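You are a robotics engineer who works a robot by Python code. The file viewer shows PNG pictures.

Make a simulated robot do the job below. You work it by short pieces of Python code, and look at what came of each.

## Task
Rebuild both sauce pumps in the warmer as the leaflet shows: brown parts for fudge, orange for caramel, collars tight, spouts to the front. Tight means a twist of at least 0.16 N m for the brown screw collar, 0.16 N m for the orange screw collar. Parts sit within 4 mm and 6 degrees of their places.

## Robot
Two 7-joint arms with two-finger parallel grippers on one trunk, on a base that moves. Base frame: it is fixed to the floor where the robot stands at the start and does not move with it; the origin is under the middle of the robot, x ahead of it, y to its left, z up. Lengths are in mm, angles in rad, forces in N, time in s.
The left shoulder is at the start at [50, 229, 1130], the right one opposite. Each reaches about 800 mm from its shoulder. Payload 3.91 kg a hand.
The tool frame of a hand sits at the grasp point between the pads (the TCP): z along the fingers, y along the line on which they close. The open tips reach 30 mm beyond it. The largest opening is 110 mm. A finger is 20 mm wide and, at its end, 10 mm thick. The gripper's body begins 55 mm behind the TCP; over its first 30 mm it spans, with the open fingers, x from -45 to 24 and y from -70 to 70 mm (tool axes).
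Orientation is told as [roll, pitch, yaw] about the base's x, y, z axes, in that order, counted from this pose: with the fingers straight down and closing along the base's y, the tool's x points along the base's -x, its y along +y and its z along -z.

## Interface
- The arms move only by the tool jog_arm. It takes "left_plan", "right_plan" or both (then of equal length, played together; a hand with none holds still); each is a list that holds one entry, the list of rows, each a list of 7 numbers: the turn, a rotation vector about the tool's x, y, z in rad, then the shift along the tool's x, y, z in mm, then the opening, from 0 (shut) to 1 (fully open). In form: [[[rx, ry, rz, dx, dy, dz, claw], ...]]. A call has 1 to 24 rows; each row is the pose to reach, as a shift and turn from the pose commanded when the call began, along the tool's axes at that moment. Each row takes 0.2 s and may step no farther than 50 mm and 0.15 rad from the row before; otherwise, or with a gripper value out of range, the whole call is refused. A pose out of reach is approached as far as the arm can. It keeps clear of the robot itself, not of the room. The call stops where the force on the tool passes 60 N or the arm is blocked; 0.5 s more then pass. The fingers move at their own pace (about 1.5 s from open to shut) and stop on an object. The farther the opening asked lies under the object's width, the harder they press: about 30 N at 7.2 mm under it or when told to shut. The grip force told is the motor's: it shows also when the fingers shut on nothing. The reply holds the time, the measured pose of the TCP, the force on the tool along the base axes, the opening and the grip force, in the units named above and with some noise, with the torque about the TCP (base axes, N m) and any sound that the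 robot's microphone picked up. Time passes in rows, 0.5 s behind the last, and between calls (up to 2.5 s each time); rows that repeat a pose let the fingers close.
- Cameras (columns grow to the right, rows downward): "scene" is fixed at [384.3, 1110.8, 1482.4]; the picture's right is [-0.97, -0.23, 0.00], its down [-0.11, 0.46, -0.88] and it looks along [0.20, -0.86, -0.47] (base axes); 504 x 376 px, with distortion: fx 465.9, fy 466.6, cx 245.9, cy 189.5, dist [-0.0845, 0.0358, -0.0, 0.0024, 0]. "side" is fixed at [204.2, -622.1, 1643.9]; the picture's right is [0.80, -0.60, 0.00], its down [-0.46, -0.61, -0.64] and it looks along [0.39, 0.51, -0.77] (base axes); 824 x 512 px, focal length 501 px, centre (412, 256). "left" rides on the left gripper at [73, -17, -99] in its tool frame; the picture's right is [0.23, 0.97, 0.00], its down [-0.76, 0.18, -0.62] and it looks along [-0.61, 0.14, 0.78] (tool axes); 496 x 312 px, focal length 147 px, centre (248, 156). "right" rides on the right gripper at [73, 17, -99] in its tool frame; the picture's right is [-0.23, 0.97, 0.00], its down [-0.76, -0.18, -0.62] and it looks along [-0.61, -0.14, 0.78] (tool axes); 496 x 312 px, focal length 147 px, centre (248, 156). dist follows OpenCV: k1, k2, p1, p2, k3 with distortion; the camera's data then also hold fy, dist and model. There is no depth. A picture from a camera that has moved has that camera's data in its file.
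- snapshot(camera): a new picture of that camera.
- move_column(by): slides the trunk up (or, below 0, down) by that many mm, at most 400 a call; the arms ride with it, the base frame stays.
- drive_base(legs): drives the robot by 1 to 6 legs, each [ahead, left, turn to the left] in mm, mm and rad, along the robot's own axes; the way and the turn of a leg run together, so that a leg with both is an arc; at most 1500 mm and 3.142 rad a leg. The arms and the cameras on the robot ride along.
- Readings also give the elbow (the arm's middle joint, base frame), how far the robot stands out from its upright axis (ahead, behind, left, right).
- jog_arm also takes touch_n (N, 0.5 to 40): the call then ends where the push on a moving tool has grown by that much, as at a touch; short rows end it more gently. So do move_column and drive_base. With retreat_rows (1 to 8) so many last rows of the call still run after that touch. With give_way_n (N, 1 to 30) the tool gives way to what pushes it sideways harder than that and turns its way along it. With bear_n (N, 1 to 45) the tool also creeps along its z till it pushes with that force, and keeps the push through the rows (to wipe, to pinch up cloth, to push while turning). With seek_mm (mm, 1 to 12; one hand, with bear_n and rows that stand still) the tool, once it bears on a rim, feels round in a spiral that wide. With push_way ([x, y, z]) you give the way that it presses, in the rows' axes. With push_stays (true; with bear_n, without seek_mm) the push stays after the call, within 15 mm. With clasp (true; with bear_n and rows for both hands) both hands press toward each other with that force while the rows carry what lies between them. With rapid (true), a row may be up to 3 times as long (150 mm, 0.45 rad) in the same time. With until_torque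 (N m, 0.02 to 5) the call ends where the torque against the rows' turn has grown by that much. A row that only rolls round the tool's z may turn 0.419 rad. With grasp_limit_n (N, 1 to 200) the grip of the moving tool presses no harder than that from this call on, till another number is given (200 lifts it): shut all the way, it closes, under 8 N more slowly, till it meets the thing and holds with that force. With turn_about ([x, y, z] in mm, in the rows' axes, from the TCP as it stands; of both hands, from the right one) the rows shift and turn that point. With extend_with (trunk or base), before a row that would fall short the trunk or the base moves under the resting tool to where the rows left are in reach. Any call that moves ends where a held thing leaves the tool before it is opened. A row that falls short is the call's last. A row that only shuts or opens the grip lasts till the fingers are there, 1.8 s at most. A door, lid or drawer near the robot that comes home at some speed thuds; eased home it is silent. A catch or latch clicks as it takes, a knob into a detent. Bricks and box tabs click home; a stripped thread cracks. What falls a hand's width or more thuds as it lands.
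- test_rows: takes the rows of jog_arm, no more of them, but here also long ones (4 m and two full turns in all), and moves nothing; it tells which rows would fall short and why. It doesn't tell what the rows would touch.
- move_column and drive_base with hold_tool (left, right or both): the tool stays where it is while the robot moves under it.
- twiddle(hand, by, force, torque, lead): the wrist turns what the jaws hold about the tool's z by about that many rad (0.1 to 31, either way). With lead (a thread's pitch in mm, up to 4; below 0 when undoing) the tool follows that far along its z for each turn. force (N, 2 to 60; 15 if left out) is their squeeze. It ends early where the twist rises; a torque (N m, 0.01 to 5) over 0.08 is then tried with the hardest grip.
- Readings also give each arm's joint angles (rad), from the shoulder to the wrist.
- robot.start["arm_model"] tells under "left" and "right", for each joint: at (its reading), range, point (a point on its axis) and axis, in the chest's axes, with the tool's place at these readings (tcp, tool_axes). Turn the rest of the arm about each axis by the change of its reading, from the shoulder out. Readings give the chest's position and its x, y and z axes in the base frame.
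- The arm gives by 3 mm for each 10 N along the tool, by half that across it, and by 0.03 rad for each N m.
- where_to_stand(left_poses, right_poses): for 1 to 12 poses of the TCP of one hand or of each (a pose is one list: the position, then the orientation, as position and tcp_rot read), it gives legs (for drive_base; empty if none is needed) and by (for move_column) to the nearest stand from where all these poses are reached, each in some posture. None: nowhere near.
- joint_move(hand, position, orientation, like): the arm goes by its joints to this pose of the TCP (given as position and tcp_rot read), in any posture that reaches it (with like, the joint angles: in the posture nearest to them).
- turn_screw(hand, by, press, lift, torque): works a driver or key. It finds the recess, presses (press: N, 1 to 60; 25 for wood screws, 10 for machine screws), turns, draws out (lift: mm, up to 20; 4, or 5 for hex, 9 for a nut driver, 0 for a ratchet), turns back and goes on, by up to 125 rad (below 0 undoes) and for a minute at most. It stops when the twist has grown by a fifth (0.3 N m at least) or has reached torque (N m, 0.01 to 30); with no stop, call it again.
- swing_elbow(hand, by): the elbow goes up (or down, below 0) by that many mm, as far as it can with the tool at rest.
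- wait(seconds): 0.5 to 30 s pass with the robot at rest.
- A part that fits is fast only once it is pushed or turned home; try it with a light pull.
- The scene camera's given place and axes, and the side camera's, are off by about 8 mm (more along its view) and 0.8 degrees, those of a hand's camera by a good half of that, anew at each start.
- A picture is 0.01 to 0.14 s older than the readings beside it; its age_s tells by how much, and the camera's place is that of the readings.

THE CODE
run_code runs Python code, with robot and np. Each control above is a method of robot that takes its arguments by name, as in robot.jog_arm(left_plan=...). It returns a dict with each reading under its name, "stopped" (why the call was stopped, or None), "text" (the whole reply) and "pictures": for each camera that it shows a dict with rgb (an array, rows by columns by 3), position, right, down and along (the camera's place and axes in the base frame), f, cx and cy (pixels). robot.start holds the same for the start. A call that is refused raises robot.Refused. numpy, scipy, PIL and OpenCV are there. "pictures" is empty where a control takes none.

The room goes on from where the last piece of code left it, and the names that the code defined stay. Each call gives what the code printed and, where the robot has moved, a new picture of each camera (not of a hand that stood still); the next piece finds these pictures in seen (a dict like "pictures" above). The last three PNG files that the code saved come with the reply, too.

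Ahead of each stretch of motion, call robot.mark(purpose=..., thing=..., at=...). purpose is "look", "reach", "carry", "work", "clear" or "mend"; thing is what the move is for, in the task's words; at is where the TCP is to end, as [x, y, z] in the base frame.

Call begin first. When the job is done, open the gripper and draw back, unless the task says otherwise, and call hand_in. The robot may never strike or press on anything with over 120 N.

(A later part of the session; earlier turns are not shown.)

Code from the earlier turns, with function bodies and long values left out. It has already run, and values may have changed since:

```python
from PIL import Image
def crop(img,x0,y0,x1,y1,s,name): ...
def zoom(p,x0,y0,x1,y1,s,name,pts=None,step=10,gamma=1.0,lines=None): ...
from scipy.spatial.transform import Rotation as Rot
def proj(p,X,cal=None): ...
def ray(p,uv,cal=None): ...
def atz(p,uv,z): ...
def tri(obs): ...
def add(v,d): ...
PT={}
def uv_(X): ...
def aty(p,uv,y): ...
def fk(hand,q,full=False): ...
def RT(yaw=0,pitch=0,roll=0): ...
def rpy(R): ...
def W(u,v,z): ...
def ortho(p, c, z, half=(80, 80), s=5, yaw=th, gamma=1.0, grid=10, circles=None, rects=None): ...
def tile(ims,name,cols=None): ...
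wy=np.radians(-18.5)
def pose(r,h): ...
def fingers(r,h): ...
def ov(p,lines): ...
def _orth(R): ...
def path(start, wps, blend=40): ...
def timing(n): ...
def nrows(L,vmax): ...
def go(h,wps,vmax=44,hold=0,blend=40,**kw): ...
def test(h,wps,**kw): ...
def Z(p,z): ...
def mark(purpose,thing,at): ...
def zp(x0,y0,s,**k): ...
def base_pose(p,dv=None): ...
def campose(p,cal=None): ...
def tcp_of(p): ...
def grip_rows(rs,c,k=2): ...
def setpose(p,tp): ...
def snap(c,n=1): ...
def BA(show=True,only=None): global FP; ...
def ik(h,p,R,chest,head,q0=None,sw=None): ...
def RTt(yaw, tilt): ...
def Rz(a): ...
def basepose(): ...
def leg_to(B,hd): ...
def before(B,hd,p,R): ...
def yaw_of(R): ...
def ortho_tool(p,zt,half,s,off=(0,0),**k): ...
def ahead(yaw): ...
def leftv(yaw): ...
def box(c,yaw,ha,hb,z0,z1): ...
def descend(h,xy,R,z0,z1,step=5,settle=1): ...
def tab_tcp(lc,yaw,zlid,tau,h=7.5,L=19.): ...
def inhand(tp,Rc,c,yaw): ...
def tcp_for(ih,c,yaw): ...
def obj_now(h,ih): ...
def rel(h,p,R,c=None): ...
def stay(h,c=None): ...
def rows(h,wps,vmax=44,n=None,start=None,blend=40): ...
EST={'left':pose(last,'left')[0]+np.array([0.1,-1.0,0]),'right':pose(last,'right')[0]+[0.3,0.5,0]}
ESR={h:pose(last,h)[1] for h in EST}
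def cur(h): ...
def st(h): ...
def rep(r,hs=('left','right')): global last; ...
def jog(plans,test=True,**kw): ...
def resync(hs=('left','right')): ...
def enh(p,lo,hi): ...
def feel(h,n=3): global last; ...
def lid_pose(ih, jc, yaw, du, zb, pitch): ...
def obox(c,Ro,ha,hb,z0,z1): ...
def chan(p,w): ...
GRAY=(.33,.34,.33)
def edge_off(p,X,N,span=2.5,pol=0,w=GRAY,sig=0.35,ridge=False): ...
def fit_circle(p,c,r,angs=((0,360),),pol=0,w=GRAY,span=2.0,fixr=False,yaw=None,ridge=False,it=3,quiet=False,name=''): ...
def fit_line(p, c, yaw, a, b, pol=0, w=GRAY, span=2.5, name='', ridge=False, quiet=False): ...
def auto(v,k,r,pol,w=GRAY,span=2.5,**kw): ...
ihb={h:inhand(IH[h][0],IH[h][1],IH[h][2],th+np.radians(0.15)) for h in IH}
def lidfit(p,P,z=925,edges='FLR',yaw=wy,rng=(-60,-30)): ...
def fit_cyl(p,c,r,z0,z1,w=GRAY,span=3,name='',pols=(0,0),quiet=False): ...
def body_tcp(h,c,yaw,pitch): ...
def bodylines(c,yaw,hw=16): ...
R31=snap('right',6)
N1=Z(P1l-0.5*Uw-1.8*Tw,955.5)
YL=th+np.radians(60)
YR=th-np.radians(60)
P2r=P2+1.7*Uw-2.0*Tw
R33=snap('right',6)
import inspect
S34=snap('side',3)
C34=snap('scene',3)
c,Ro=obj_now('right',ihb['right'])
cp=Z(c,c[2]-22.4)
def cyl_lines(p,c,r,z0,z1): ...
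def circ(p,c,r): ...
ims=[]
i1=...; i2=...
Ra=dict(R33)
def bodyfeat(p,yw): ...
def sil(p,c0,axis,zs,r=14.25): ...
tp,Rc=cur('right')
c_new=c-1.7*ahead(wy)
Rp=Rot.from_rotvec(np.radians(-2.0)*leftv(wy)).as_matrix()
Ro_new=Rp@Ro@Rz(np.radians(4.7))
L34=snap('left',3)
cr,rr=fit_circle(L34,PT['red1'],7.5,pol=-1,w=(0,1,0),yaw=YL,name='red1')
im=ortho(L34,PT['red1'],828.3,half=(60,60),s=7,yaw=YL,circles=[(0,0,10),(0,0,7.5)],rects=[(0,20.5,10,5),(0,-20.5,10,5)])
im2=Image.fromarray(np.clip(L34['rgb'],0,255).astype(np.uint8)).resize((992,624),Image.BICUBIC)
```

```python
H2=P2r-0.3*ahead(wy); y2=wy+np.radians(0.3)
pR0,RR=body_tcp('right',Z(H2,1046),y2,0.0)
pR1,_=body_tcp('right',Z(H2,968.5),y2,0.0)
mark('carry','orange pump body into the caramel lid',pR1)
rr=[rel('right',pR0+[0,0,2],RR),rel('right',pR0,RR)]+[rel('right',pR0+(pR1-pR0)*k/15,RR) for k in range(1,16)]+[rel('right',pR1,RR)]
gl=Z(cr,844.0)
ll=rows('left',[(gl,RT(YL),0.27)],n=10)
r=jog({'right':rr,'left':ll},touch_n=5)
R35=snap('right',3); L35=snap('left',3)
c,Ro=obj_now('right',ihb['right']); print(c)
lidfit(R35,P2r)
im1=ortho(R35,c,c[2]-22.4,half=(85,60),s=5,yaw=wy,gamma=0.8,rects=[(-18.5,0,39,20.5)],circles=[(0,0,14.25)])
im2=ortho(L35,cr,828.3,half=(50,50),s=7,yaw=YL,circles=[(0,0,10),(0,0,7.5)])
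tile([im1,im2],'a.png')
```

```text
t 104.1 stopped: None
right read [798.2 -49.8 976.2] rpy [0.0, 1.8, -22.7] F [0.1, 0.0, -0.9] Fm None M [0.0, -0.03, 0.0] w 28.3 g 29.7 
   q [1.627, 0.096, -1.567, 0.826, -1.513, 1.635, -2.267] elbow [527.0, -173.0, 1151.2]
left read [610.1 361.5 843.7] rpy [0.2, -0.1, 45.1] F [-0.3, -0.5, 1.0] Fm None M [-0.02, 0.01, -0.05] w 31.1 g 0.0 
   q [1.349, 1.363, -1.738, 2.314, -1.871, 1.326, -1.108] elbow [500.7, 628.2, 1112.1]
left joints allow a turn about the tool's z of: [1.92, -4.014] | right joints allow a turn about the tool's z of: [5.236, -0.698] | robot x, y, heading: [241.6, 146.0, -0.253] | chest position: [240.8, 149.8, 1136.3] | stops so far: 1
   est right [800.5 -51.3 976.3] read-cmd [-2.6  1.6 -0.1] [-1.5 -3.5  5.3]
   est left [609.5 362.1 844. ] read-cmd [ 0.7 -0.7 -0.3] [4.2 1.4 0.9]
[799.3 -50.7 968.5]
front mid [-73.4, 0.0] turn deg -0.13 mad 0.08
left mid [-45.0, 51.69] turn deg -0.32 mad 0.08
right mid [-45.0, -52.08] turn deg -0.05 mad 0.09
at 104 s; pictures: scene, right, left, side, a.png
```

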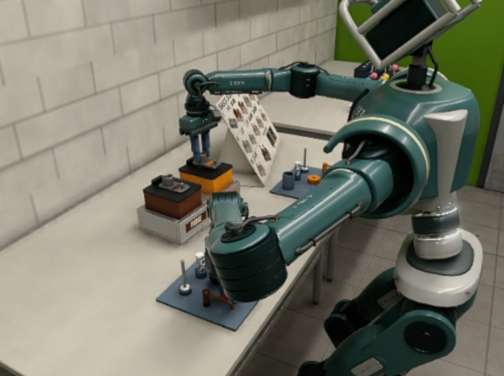

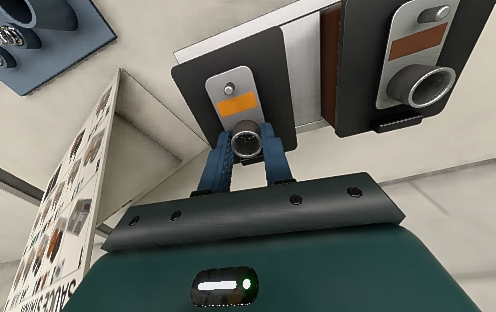

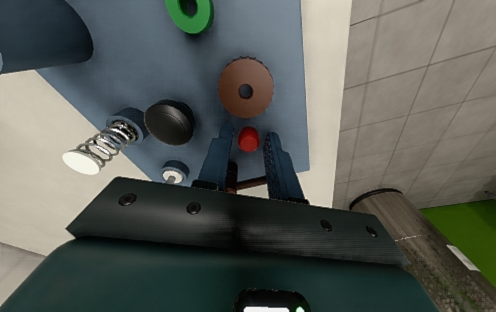

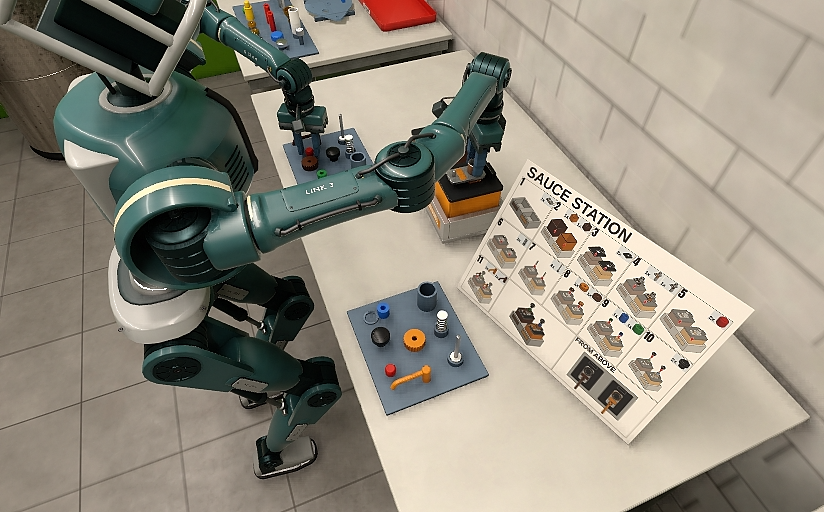

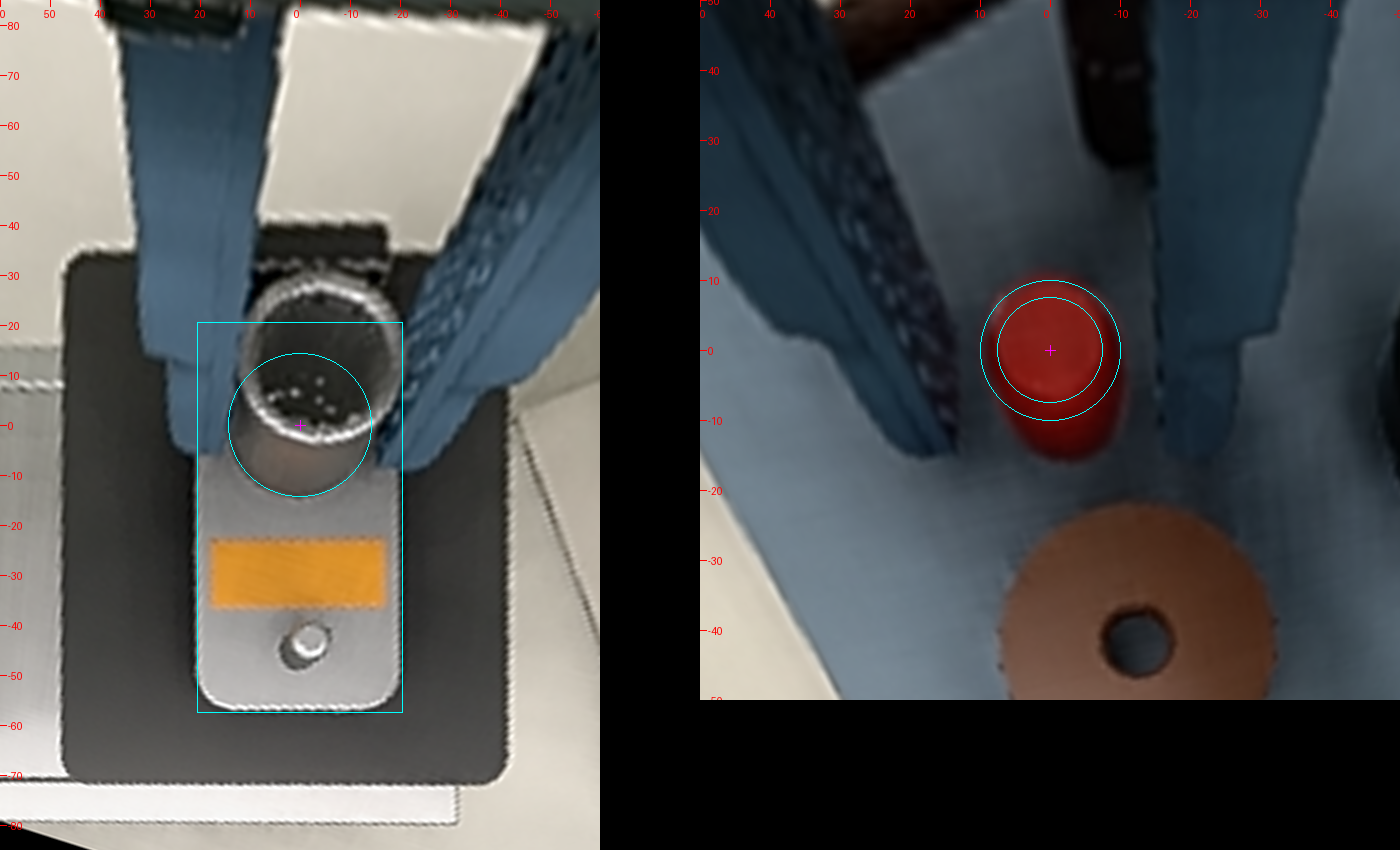

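```python
for nm in ('L30','L31'):
    p=globals()[nm]; print(nm,np.round(p['position'],1))
    a=fit_line(p,Z(N1,933.3),wy,(-57.5,-12),(-57.5,12),pol=0,name='plate front')
    b=fit_line(p,Z(N1,925),wy,(-74.2,-42),(-74.2,42),pol=0,name='lid front'); print('gap',a[0]-b[0])
a=fit_line(R35,Z(c,c[2]-22.4),wy,(-57.5,-12),(-57.5,12),pol=0,name='plate front')
b=fit_line(R35,Z(c,925),wy,(-74.2,-42),(-74.2,42),pol=0,name='lid front'); print('gap',a[0]-b[0])
fit_line(R35,Z(c,c[2]-22.4),wy,(-45,20.5),(-15,20.5),pol=0,name='plate l')
fit_line(R35,Z(c,c[2]-22.4),wy,(-45,-20.5),(-15,-20.5),pol=0,name='plate r')
lidfit(R35,c)
fit_circle(L35,cr,7.5,pol=-1,w=(1,0,0),yaw=YL,name='red1')
```

```text
L30 [ 772.1  103.  1071.3]
plate front mid [-58.34, -0.0] turn deg 0.45 mad 0.08
lid front mid [-74.77, 0.0] turn deg 0.09 mad 0.08
gap 16.424524478907337
L31 [ 773.8   99.6 1064.5]
plate front mid [-58.44, -0.0] turn deg 1.0 mad 0.06
lid front mid [-74.68, -0.0] turn deg 0.2 mad 0.04
gap 16.246174551626993
plate front mid [-56.95, 0.0] turn deg 0.18 mad 0.08
lid front mid [-72.82, 0.0] turn deg -0.14 mad 0.06
gap 15.871530519593115
plate l mid [-30.0, 20.77] turn deg 0.38 mad 0.08
plate r mid [-30.0, -19.81] turn deg 0.29 mad 0.06
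front mid [-72.82, 0.0] turn deg -0.14 mad 0.06
left mid [-45.0, 51.62] turn deg -0.23 mad 0.09
right mid [-45.0, -52.15] turn deg -0.07 mad 0.06
red1 centre [610.51, 363.38, 828.29] shift(u,v) [1.63, 0.03] r 8.0 mad 0.19 n 83 / 90
at 104 s; pictures: none, as the robot has not moved
```

```python
tp,Rc=cur('right')
tg=tp+0.5*ahead(wy)-0.6*leftv(wy)
mark('carry','orange pump body into the caramel lid',Z(tg,963.4))
rr=[rel('right',Z(tg,z),Rc) for z in (975,973,971,968,965,963,961.5,961.5)]
tl=cur('left')[0]+0.9*ahead(YL)
ll=[rel('left',tl,RT(YL),0.08)]*8
r=jog({'right':rr,'left':ll},touch_n=6)
R36=snap('right',3); L36=snap('left',3)
c,Ro=obj_now('right',ihb['right']); print(c)
lidfit(R36,c)
im1=ortho(R36,c,c[2]-22.4,half=(85,60),s=5,yaw=wy,gamma=0.8,rects=[(-18.5,0,39,20.5)],circles=[(0,0,14.25)])
im2=ortho(L36,cur('left')[0],828.3,half=(50,50),s=7,yaw=YL,circles=[(0,0,10),(0,0,7.5)])
tile([im1,im2],'a.png')
```

```text
t 105.5 stopped: stopped in row 5 (right hand): the force on the tool changed by as much as was asked; the commanded pose now lies on the row's line, as far along as the tool got
right read [799.3 -50.  974.1] rpy [0.0, 1.8, -22.7] F [0.4, -1.5, 1.3] Fm None M [-0.04, -0.08, 0.04] w 28.3 g 30.4 
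   q [1.623, 0.096, -1.567, 0.822, -1.515, 1.632, -2.271] elbow [531.5, -172.2, 1152.7]
left read [608.8 361.8 844. ] rpy [-0.2, 0.2, 45.1] F [-0.4, 0.1, -0.1] Fm None M [-0.04, 0.01, 0.02] w 18.8 g 29.9 
   q [1.347, 1.372, -1.737, 2.316, -1.869, 1.318, -1.117] elbow [494.0, 628.5, 1114.2]
left joints allow a turn about the tool's z of: [1.92, -4.014] | right joints allow a turn about the tool's z of: [5.236, -0.698] | robot x, y, heading: [241.7, 146.0, -0.253] | chest position: [240.6, 149.8, 1136.3] | stops so far: 1
   est right [800.8 -52.  974.1] read-cmd [-1.5  2.   0. ] [-1.4 -3.1  4.8]
   est left [610.1 362.8 844. ] read-cmd [-1.3 -1.   0. ] [-5.   0.7  0.9]
[799.6 -51.4 966.3]
front mid [-73.74, 0.0] turn deg -0.1 mad 0.06
left mid [-45.0, 52.7] turn deg -0.02 mad 0.1
right mid [-45.0, -51.08] turn deg -0.08 mad 0.07
at 106 s; pictures: scene, left, side, a.png
```

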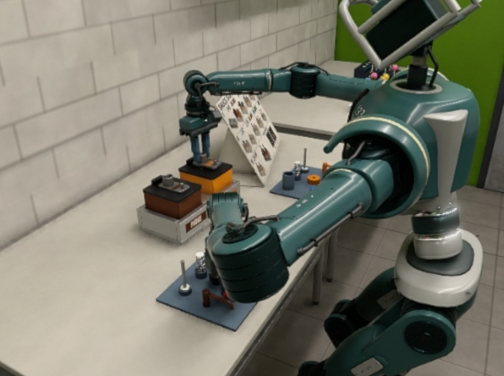

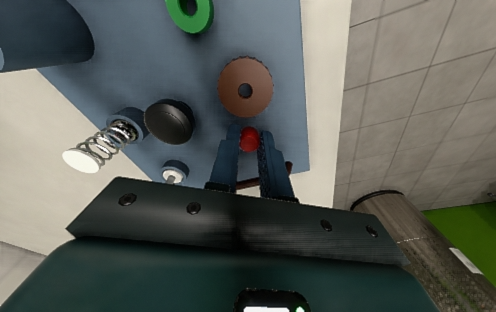

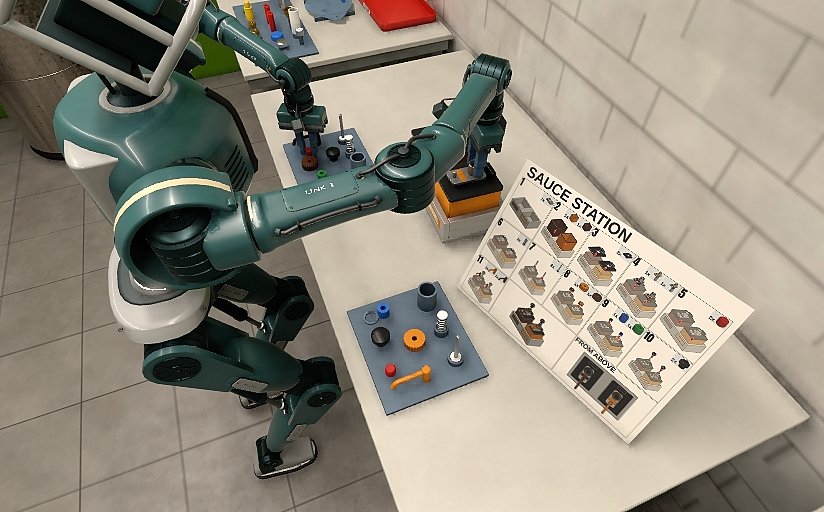

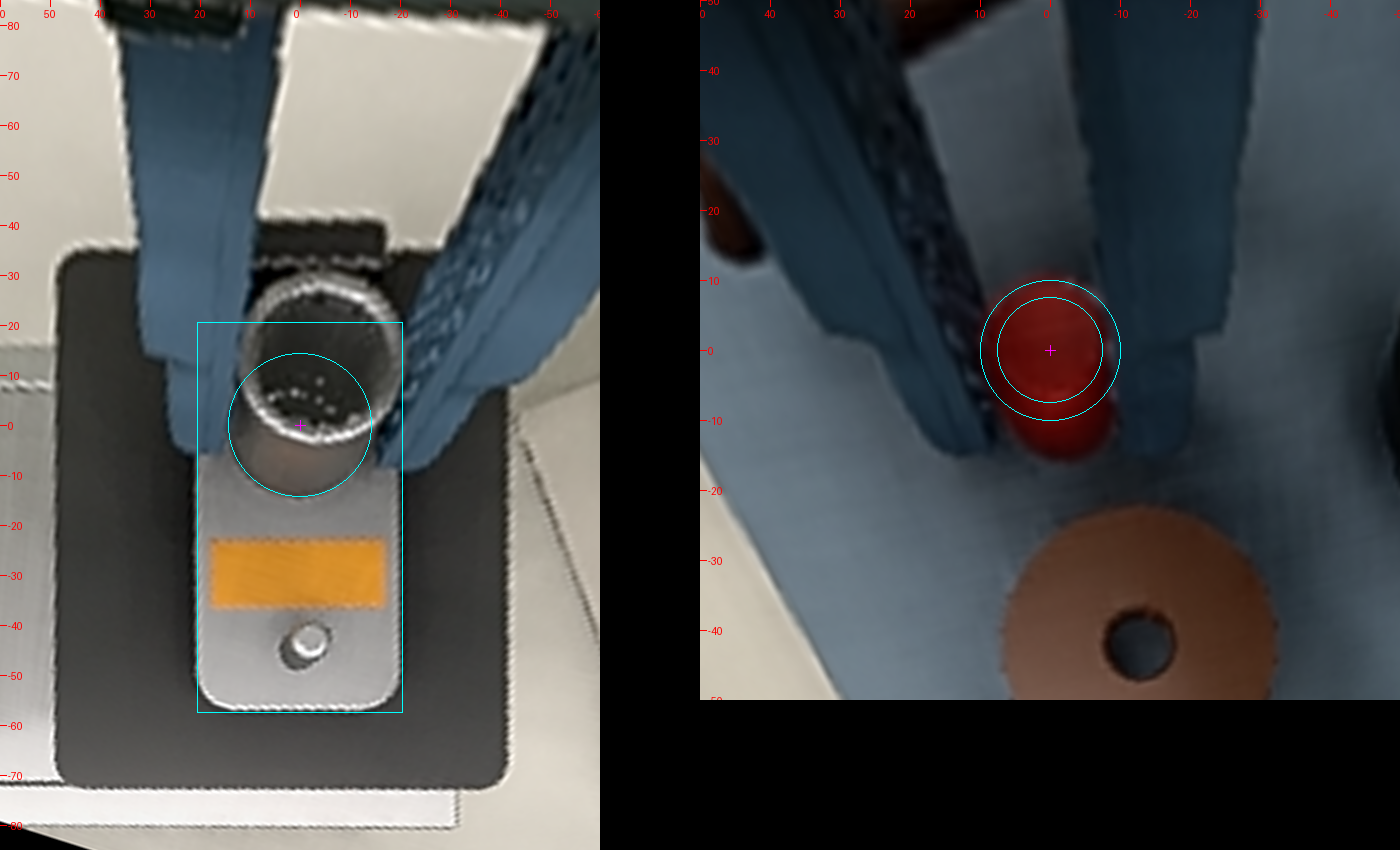

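```python
mark('work','orange pump body: feel its key into the lid',Z(cur('right')[0],963.4))
r=jog({'right':[stay('right')]*3},bear_n=8,seek_mm=3)
R37=snap('right',3)
c,Ro=obj_now('right',ihb['right']); print(c)
lidfit(R37,c)
a=fit_line(R37,Z(c,c[2]-22.4),wy,(-57.5,-12),(-57.5,12),pol=0,name='plate front')
im1=ortho(R37,c,c[2]-22.4,half=(85,60),s=5,yaw=wy,gamma=0.8,rects=[(-18.5,0,39,20.5)],circles=[(0,0,14.25)])
C37=snap('scene',3); q=proj(C37,np.array([c]))[0]
i2=zoom(C37,int(q[0]-55),int(q[1]-25),int(q[0]+40),int(q[1]+50),10,'t.png',gamma=0.7)
tile([im1,i2],'a.png')
```

```text
t 109.5 stopped: stopped in row 3 (right hand): it sank and bears again, or is held from two sides; the commanded pose is now the measured one
right read [799.7 -49.8 966.7] rpy [0.1, 1.9, -22.9] F [0.4, 0.8, 1.0] Fm [-0.07, -0.3, 4.79] M [-0.03, -0.03, -0.03] w 28.3 g 29.5 
   q [1.609, 0.093, -1.571, 0.82, -1.518, 1.62, -2.269] elbow [527.8, -170.2, 1146.8]
right joints allow a turn about the tool's z of: [5.236, -0.698] | the right tool went since the first touch: [0.2, 1.6, -8.1] | robot x, y, heading: [241.6, 146.0, -0.253] | chest position: [240.6, 149.8, 1136.2] | stops so far: 1
   est right [799.7 -49.8 966.7] read-cmd [-1.1  2.2  0. ] [ 1.6 -1.2  2.7]
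[798.4 -49.2 958.9]
front mid [-72.7, 0.0] turn deg -0.09 mad 0.04
left mid [-45.0, 52.4] turn deg -0.21 mad 0.09
right mid [-45.0, -51.81] turn deg -0.16 mad 0.09
plate front mid [-56.82, -0.0] turn deg 0.62 mad 0.08
at 109 s; pictures: scene, right, side, t.png, a.png
```

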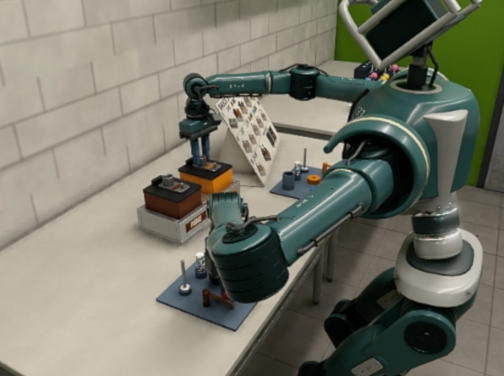

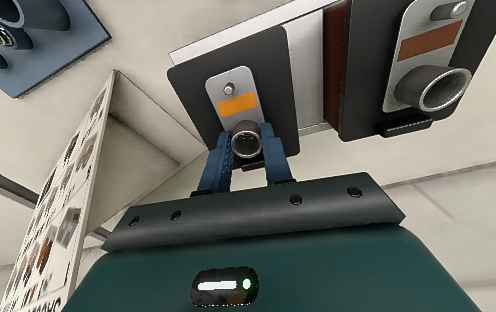

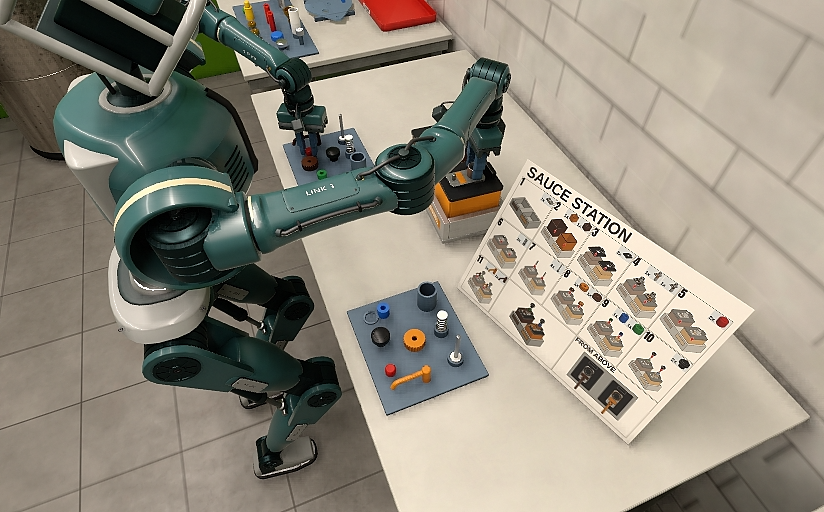

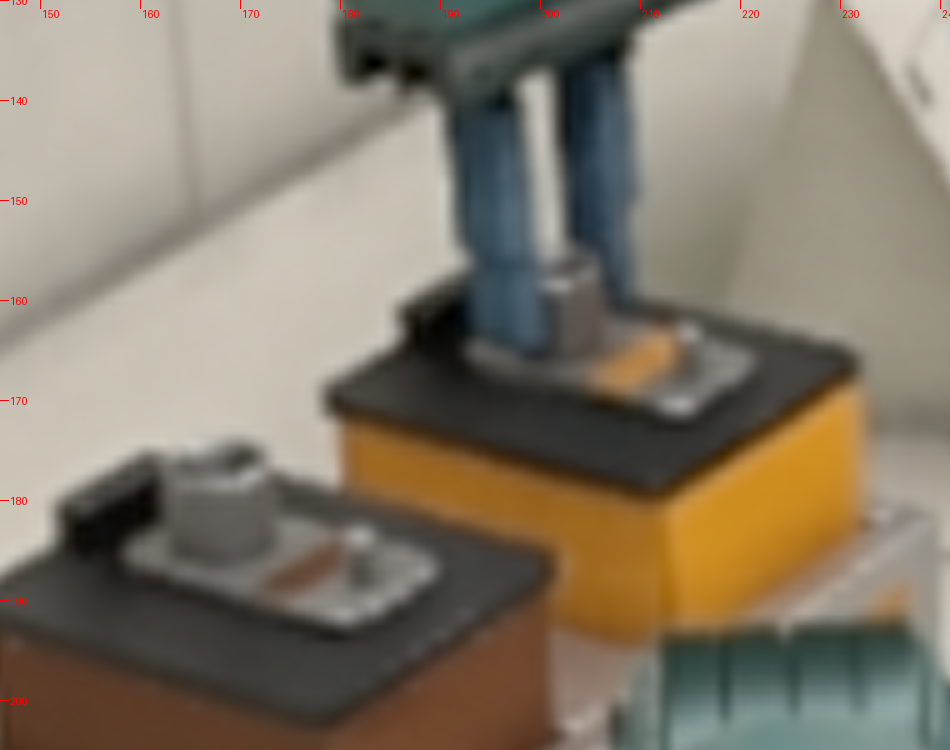

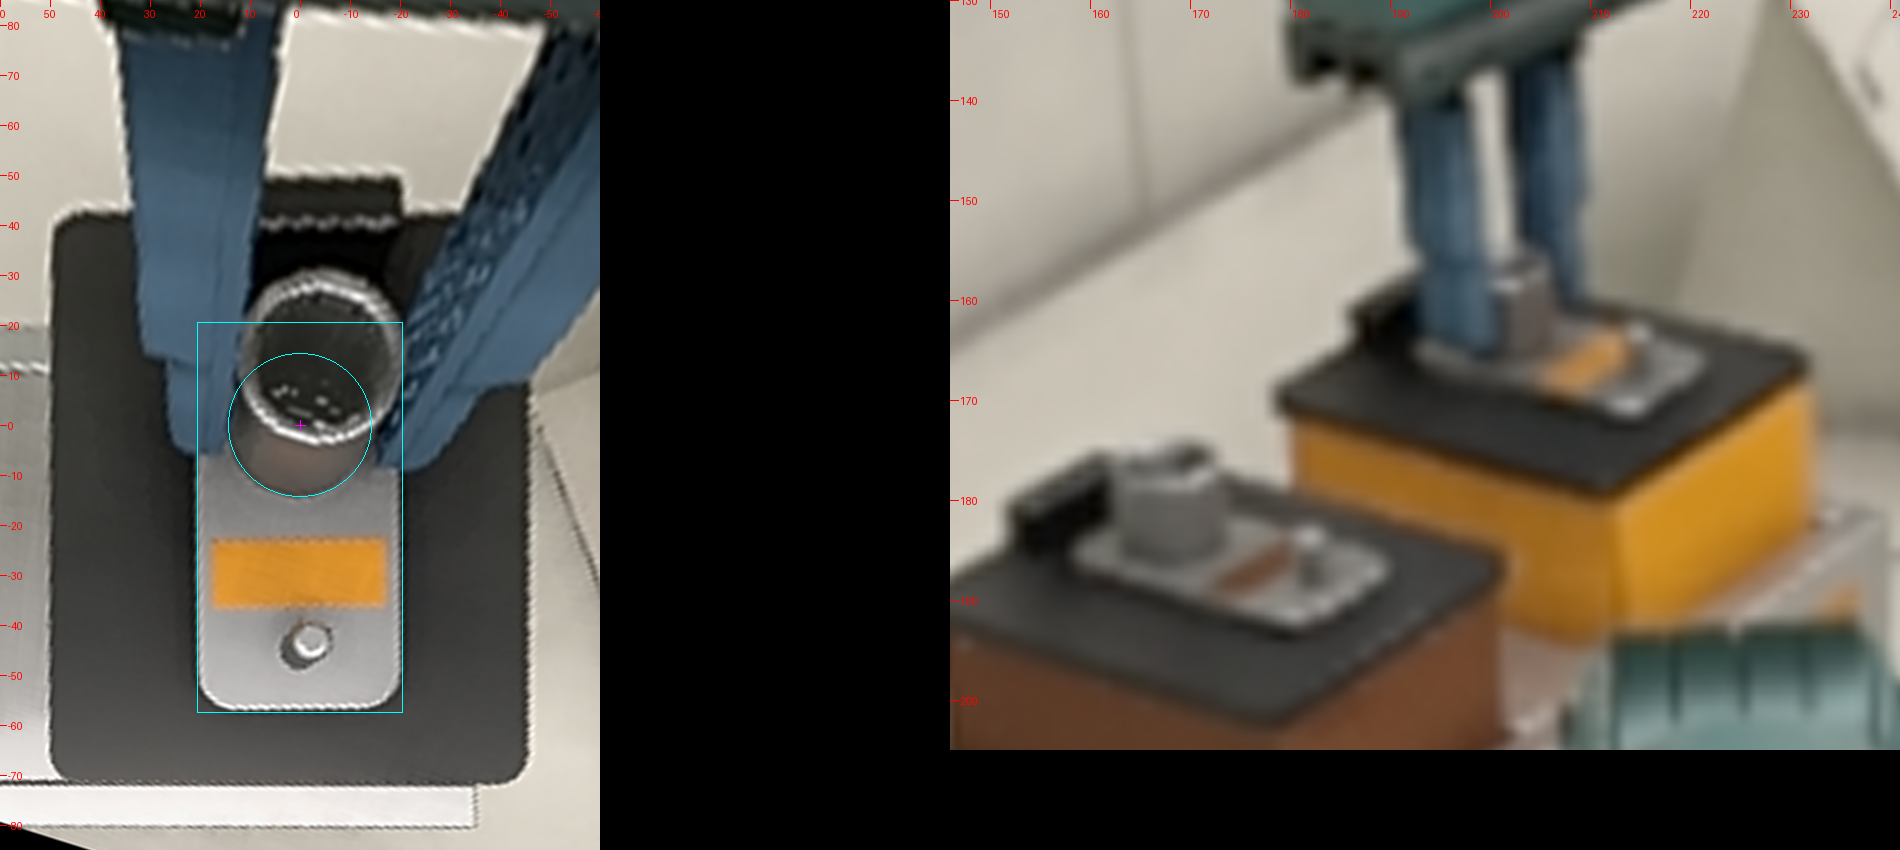

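```python
YPL=wy+np.radians(25); YPR=wy-np.radians(20)
tp,Rc=cur('right'); N2=Z(c,957.0)
hovR=Z(PT['red2'],885)
wr=[(tp+[0,0,50],Rc,0.38,25),(W(640,120,1010),RT(wy-np.radians(25)),0.33,80),(W(500,-110,935),RT(YR),0.27,40),(hovR,RT(YR),0.27)]
rr=[stay('right',0.38)]*2+rows('right',wr)
tl,Rl=cur('left')
hovL=Z(N1,1016)
wl=[(Z(tl,915),Rl,0.08,40),(Z(tl+0.45*(N1-tl),1005),RT((YL+YPL)/2),0.08,80),(hovL,RT(YPL),0.08)]
ll=[stay('left')]*2+rows('left',wl,n=len(rr)-2)
print(len(rr),len(ll))
def mind(a,b):
    pa,Ra_=st('left'); pb,Rb_=st('right')
    n=max(len(a),len(b)); a=a+[a[-1]]*(n-len(a)); b=b+[b[-1]]*(n-len(b))
    return np.round([np.linalg.norm((pa+Ra_@np.array(x[3:6])-pb-Rb_@np.array(y[3:6]))[:2]) for x,y in zip(a,b)])
print(mind(ll,rr))
p0,R0_=st('right'); print(np.round([[*uv_(p0+R0_@np.array(x[3:6]))[:2],(p0+R0_@np.array(x[3:6]))[2]] for x in rr]).T)
p0,R0_=st('left'); print(np.round([[*uv_(p0+R0_@np.array(x[3:6]))[:2],(p0+R0_@np.array(x[3:6]))[2]] for x in ll]).T)
```

```text
17 17
[454. 454. 454. 454. 435. 401. 372. 363. 370. 389. 413. 442. 476. 510. 537. 552. 558.]
[[ 786.  786.  786.  785.  753.  712.  671.  637.  609.  586.  565.  543.  522.  501.  487.  479.  476.]
 [ 158.  158.  158.  157.  149.  138.  123.   99.   67.   32.   -4.  -39.  -75. -109. -133. -147. -151.]
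 [ 967.  967.  977. 1001. 1015. 1013. 1010. 1003.  993.  981.  970.  958.  947.  930.  907.  891.  885.]]
[[ 496.  496.  496.  496.  501.  521.  547.  573.  600.  628.  658.  687.  717.  747.  773.  788.  794.]
 [ 507.  507.  507.  507.  504.  491.  473.  456.  437.  418.  399.  379.  359.  339.  321.  311.  307.]
 [ 844.  844.  852.  873.  905.  931.  949.  967.  983.  995. 1004. 1009. 1011. 1013. 1015. 1016. 1016.]]
at 109 s; pictures: none, as the robot has not moved
```

```python
mark('carry','red valve to the fudge pump (right hand reaches for the second valve)',hovL)
r=jog({'left':ll+[ll[-1]],'right':rr+[rr[-1]]})
L38=snap('left',3); R38=snap('right',3)
tl,Rl=cur('left')
cb,rb=fit_circle(L38,N1,12.1,pol=1,yaw=YPL,name='bore')
cr2,_=fit_circle(R38,PT['red2'],7.5,pol=-1,w=(0,1,0),yaw=YR,name='red2')
im1=ortho(L38,N1,955.5,half=(60,45),s=7,yaw=YPL,gamma=0.8,circles=[(0,0,14.25),(0,0,12)])
im3=ortho(L38,tl,tl[2]-15.7,half=(30,25),s=12,yaw=YPL,gamma=0.8,circles=[(0,0,10),(0,0,7.5)])
im2=ortho(R38,PT['red2'],828.3,half=(60,45),s=7,yaw=YR,circles=[(0,0,10),(0,0,7.5)],rects=[(0,20.5,10,5),(0,-20.5,10,5)])
tile([im1,im3,im2],'a.png')
```

```text
t 113.7 stopped: None
left read [ 841.5   94.4 1018.5] rpy [-0.3, 0.0, 6.3] F [-0.8, 0.3, -0.9] Fm None M [-0.01, 0.0, 0.0] w 18.8 g 30.3 
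   q [1.677, 0.204, -1.504, 0.894, -1.541, 1.698, -2.084] elbow [653.3, 327.6, 1170.8]
right read [ 421.8 -267.8  886.3] rpy [-0.2, 0.3, -74.8] F [-0.6, 0.5, -0.4] Fm None M [0.02, -0.02, 0.01] w 30.0 g 0.0 
   q [1.401, 1.639, -1.648, 2.346, -1.733, 1.391, -1.368] elbow [152.4, -384.9, 1132.9]
left joints allow a turn about the tool's z of: [0.873, -5.061] | right joints allow a turn about the tool's z of: [4.363, -1.571] | robot x, y, heading: [241.6, 146.0, -0.253] | chest position: [240.6, 149.3, 1134.9] | stops so far: 1
   est left [ 841.5   94.4 1018.5] read-cmd [-4.4  1.5  2.5] [-6.  -0.7 -3.4]
   est right [ 421.2 -268.5  885.2] read-cmd [0.7 0.8 1.3] [4.  4.2 2.3]
bore centre [846.71, 93.6, 955.5] shift(u,v) [0.86, 0.61] r 12.13 mad 0.4 n 42 / 90
red2 centre [419.6, -268.29, 828.17] shift(u,v) [-0.74, -1.36] r 7.44 mad 0.21 n 80 / 90
at 114 s; pictures: scene, right, left, side, a.png
```

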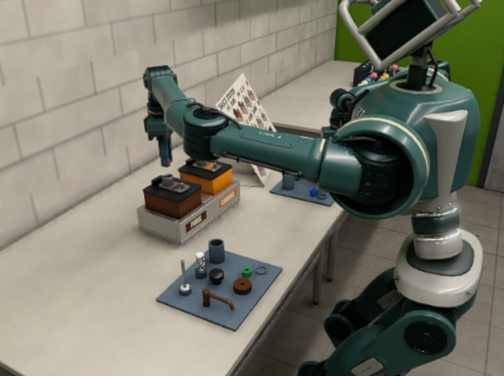

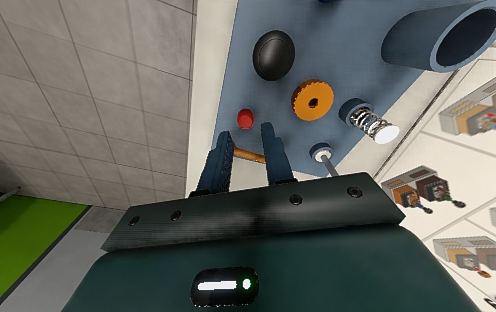

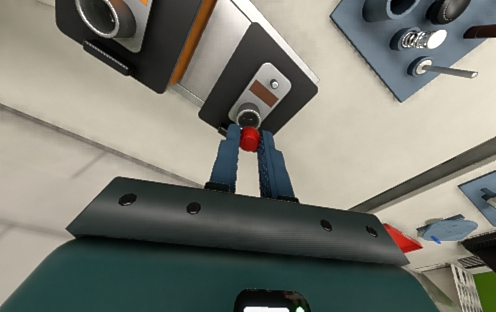

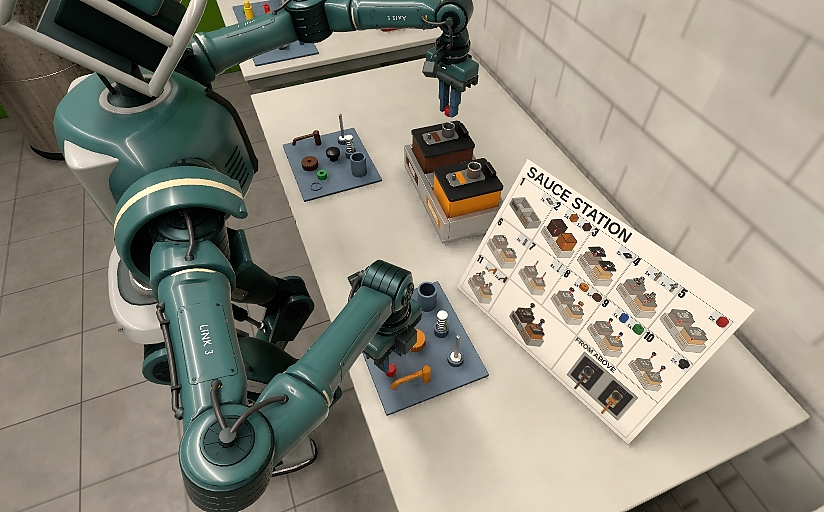

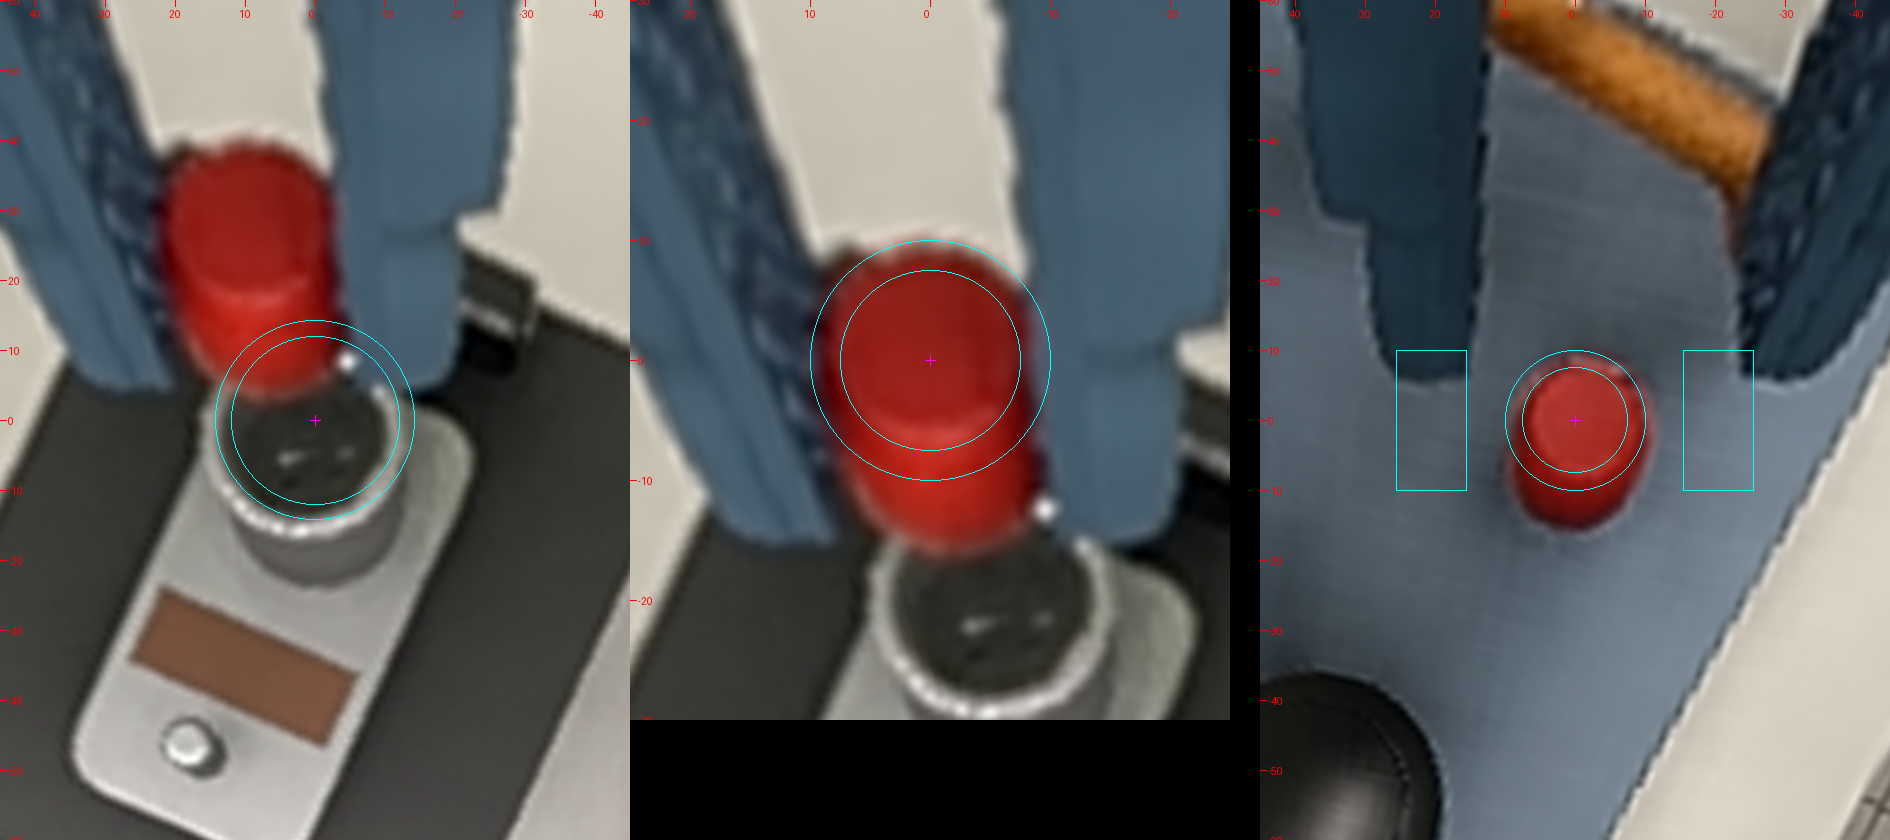

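```python
g0=N1-2.3*ahead(YPL)+1.5*leftv(YPL)
cb,rb=fit_circle(L38,g0,12.1,pol=1,angs=((80,290),),yaw=YPL,name='bore inner')
cb2,_=fit_circle(L38,g0,12.1,pol=1,angs=((80,290),),yaw=YPL,name='bore inner fixed r',fixr=True)
cb3,_=fit_circle(L38,g0,13.2,ridge=True,angs=((80,290),),yaw=YPL,name='rim ridge',fixr=True)
def pumpfit(p,N,w=(1,0,-1),zp=None,quiet=False):
    zp=N[2]-22.4 if zp is None else zp; P=Z(N,zp); o={}
    o['F']=fit_line(p,P,wy,(-57.5,-12),(-57.5,12),pol=0,name='plate front',quiet=quiet,span=3.5)
    o['L']=fit_line(p,P,wy,(-48,20.5),(-18,20.5),pol=-1,name='plate l',quiet=quiet,span=3.5)
    o['R']=fit_line(p,P,wy,(-48,-20.5),(-18,-20.5),pol=1,name='plate r',quiet=quiet,span=3.5)
    o['sf']=fit_line(p,P,wy,(-36.7,-15),(-36.7,15),pol=0,w=w,name='stripe f',quiet=quiet,span=3.5)
    o['sb']=fit_line(p,P,wy,(-23.3,-15),(-23.3,15),pol=0,w=w,name='stripe b',quiet=quiet,span=3.5)
    return o
pumpfit(L38,cb2)
fit_circle(L38,Z(cb2-45.5*ahead(wy),945),3.0,pol=-1,yaw=wy,name='stud top',span=2)
cr_,_=fit_circle(L38,Z(tl,tl[2]-18),9.7,pol=-1,w=(1,-1,0),angs=((-50,50),),yaw=YPL,name='red back',fixr=True)
cr_b,_=fit_circle(L38,Z(tl,tl[2]-34),9.7,pol=-1,w=(1,-1,0),angs=((125,235),),yaw=YPL,name='red foot',fixr=True)
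print((cb2-tl)@ahead(YPL),(cb2-tl)@leftv(YPL))
```

```text
bore inner centre [843.23, 94.3, 955.5] shift(u,v) [-0.22, 0.2] r 12.12 mad 0.13 n 53 / 53
bore inner fixed r centre [843.2, 94.29, 955.5] shift(u,v) [-0.25, 0.19] r 12.1 mad 0.1 n 53 / 53
rim ridge centre [843.06, 94.31, 955.5] shift(u,v) [-0.39, 0.23] r 13.2 mad 0.1 n 53 / 53
plate front mid [-57.62, 0.0] turn deg 1.1 mad 0.05
plate l mid [-33.0, 20.13] turn deg 0.95 mad 0.06
plate r mid [-33.0, -21.71] turn deg 0.91 mad 0.05
stripe f mid [-36.19, 0.0] turn deg 0.75 mad 0.05
stripe b mid [-23.38, -0.0] turn deg 0.89 mad 0.07
stud top centre [799.36, 108.07, 945.0] shift(u,v) [-0.45, -0.85] r 3.02 mad 0.1 n 90 / 90
red back centre [842.5, 95.34, 1000.5] shift(u,v) [1.1, 0.82] r 9.7 mad 0.02 n 25 / 25
red foot centre [844.6, 95.28, 984.5] shift(u,v) [3.18, 0.52] r 9.7 mad 0.08 n 27 / 28
1.6794547999973777 -0.300522267586905
at 114 s; pictures: none, as the robot has not moved
```

```python
ihr1=(0.9,0.2)
tgL=Z(cb2-ihr1[0]*ahead(YPL)-ihr1[1]*leftv(YPL),995)
mark('carry','red valve into the fudge pump',Z(tgL,985))
ll=rows('left',[(tgL,RT(YPL),0.08)],n=4)
gr=Z(cr2+0.8*ahead(YR),844)
rr=rows('right',[(gr,RT(YR),0.27)],n=4)
r=jog({'left':ll+[ll[-1]],'right':rr+[rr[-1]]})
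L39=snap('left',3); R39=snap('right',3)
tl,Rl=cur('left')
o=pumpfit(L39,cb2)
fit_circle(L39,Z(cb2-45.5*ahead(wy),945),3.0,pol=-1,yaw=wy,name='stud top',span=2)
fit_circle(L39,cb2,13.2,ridge=True,angs=((130,230),),yaw=YPL,name='rim ridge',fixr=True)
cr2b,_=fit_circle(R39,cr2,7.5,pol=-1,w=(0,1,0),yaw=YR,name='red2')
im1=ortho(L39,cb2,955.5,half=(60,45),s=7,yaw=YPL,gamma=0.8,circles=[(0,0,14.25),(0,0,12)])
im2=ortho(R39,cur('right')[0],828.3,half=(60,45),s=7,yaw=YR,circles=[(0,0,10),(0,0,7.5)])
tile([im1,im2],'a.png')
```

```text
t 114.9 stopped: None
left read [846.6  92.2 993.7] rpy [0.1, 0.1, 6.8] F [-1.0, 0.5, -0.2] Fm None M [0.0, 0.03, -0.01] w 18.8 g 29.7 
   q [1.639, 0.192, -1.522, 0.874, -1.559, 1.663, -2.086] elbow [650.4, 319.0, 1158.9]
right read [ 419.8 -270.6  842.6] rpy [-0.3, 0.3, -74.8] F [-0.2, 0.0, -0.1] Fm None M [0.01, 0.04, -0.02] w 30.0 g 0.1 
   q [1.307, 1.607, -1.719, 2.307, -1.847, 1.265, -1.347] elbow [160.7, -386.0, 1130.4]
left joints allow a turn about the tool's z of: [0.873, -5.061] | right joints allow a turn about the tool's z of: [4.363, -1.571] | robot x, y, heading: [241.6, 146.0, -0.253] | chest position: [240.6, 149.2, 1134.9] | stops so far: 1
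   est left [842.8  93.8 994.9] read-cmd [ 4.3 -1.8 -1.3] [0.9 1.1 5.6]
   est right [ 419.8 -269.2  843.9] read-cmd [-0.  -1.5 -1.4] [3.5 6.1 2.3]
plate front mid [-59.97, -0.0] turn deg 0.78 mad 0.02
plate l mid [-33.0, 21.3] turn deg 0.67 mad 0.04
plate r mid [-33.0, -20.82] turn deg 0.47 mad 0.04
stripe f mid [-38.45, -0.0] turn deg 0.55 mad 0.03
stripe b mid [-25.43, 0.0] turn deg 0.71 mad 0.04
stud top centre [797.54, 109.83, 945.0] shift(u,v) [-2.73, 0.25] r 3.09 mad 0.09 n 90 / 90
rim ridge centre [841.35, 95.79, 955.5] shift(u,v) [-1.67, 1.7] r 13.2 mad 0.11 n 25 / 25
red2 centre [421.32, -268.52, 828.17] shift(u,v) [0.67, 1.59] r 7.62 mad 0.1 n 82 / 90
at 115 s; pictures: scene, right, left, side, a.png
```

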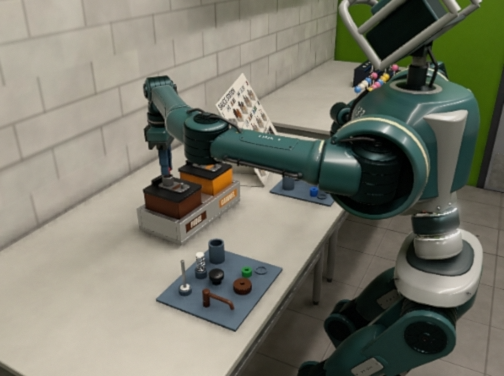

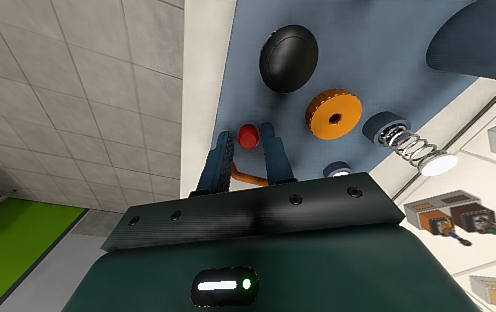

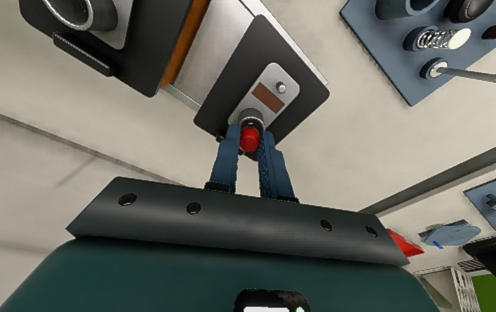

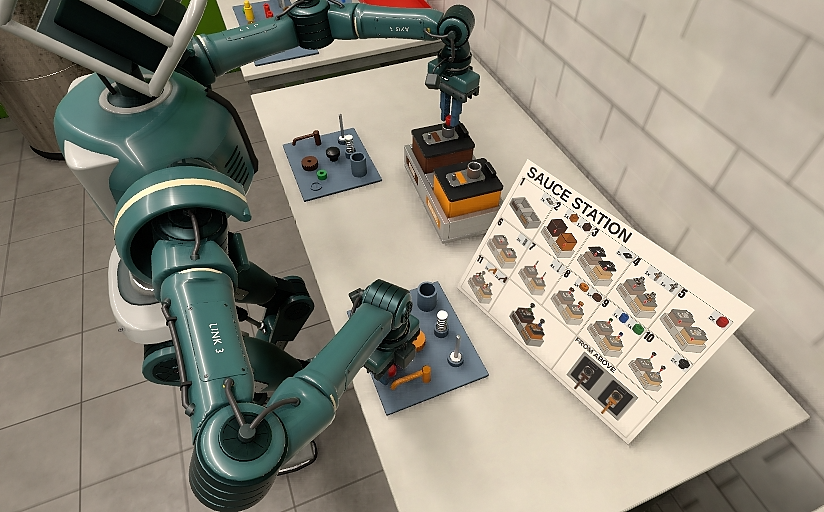

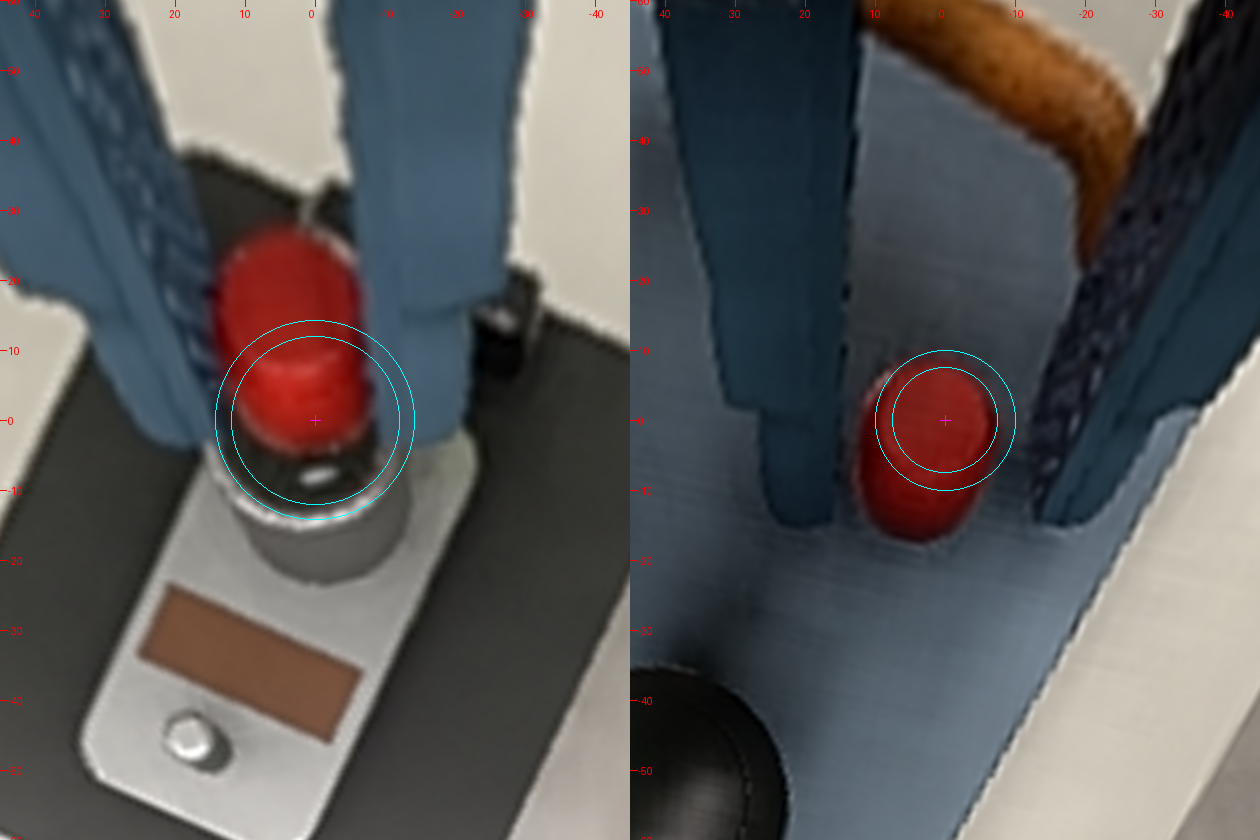

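```python
src=inspect.getsource(jog).replace("np.linalg.norm(d)<5","np.linalg.norm(d)<9")
exec(src)
EST['left']=np.array([846.7,92.5,992.8]); ESR['left']=RT(YPL)
B1=np.array([845.2,94.5,955.5])
tg=B1-0.9*ahead(YPL)-0.2*leftv(YPL)
ll=[rel('left',Z(tg,z),RT(YPL)) for z in (992.8,992.8,991,988.5,986,985.5)]
tr=Z(cr2b,844)
rr=[rel('right',tr,RT(YR),0.08)]*6
r=jog({'left':ll,'right':rr},touch_n=4)
L40=snap('left',3); R40=snap('right',3)
o=pumpfit(L40,B1)
im1=ortho(L40,B1,955.5,half=(60,45),s=7,yaw=YPL,gamma=0.8,circles=[(0,0,14.25),(0,0,12)])
im2=ortho(R40,cur('right')[0],828.3,half=(60,45),s=7,yaw=YR,circles=[(0,0,10),(0,0,7.5)])
tile([im1,im2],'a.png')
```

```text
t 116.5 stopped: None
left read [843.2  94.1 986.7] rpy [0.1, 0.1, 6.8] F [-0.3, 0.4, -0.2] Fm None M [-0.02, 0.0, 0.0] w 18.8 g 29.4 
   q [1.627, 0.213, -1.524, 0.911, -1.562, 1.653, -2.068] elbow [654.8, 326.2, 1150.1]
right read [ 421.1 -267.9  843.2] rpy [0.2, 0.2, -74.8] F [0.3, 0.6, 0.1] Fm None M [-0.01, 0.0, -0.01] w 18.6 g 28.3 
   q [1.306, 1.607, -1.717, 2.309, -1.848, 1.258, -1.346] elbow [158.5, -387.8, 1127.6]
left joints allow a turn about the tool's z of: [0.873, -5.061] | right joints allow a turn about the tool's z of: [4.189, -1.571] | robot x, y, heading: [241.6, 146.0, -0.253] | chest position: [240.6, 149.3, 1134.9] | stops so far: 1
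   est left [844.3  94.2 985.5] read-cmd [-1.1 -0.1  1.2] [0.9 1.1 5.6]
   est right [ 421.3 -268.5  844. ] read-cmd [-0.2  0.6 -0.8] [ 4.9 -2.8  1.2]
plate front mid [-56.81, 0.0] turn deg 0.5 mad 0.03
plate l mid [-33.0, 18.48] turn deg 0.61 mad 0.05
plate r mid [-33.0, -22.94] turn deg 0.45 mad 0.03
stripe f mid [-35.55, 0.0] turn deg 0.44 mad 0.05
stripe b mid [-22.71, 0.0] turn deg 0.66 mad 0.05
at 117 s; pictures: scene, right, left, side, a.png
```

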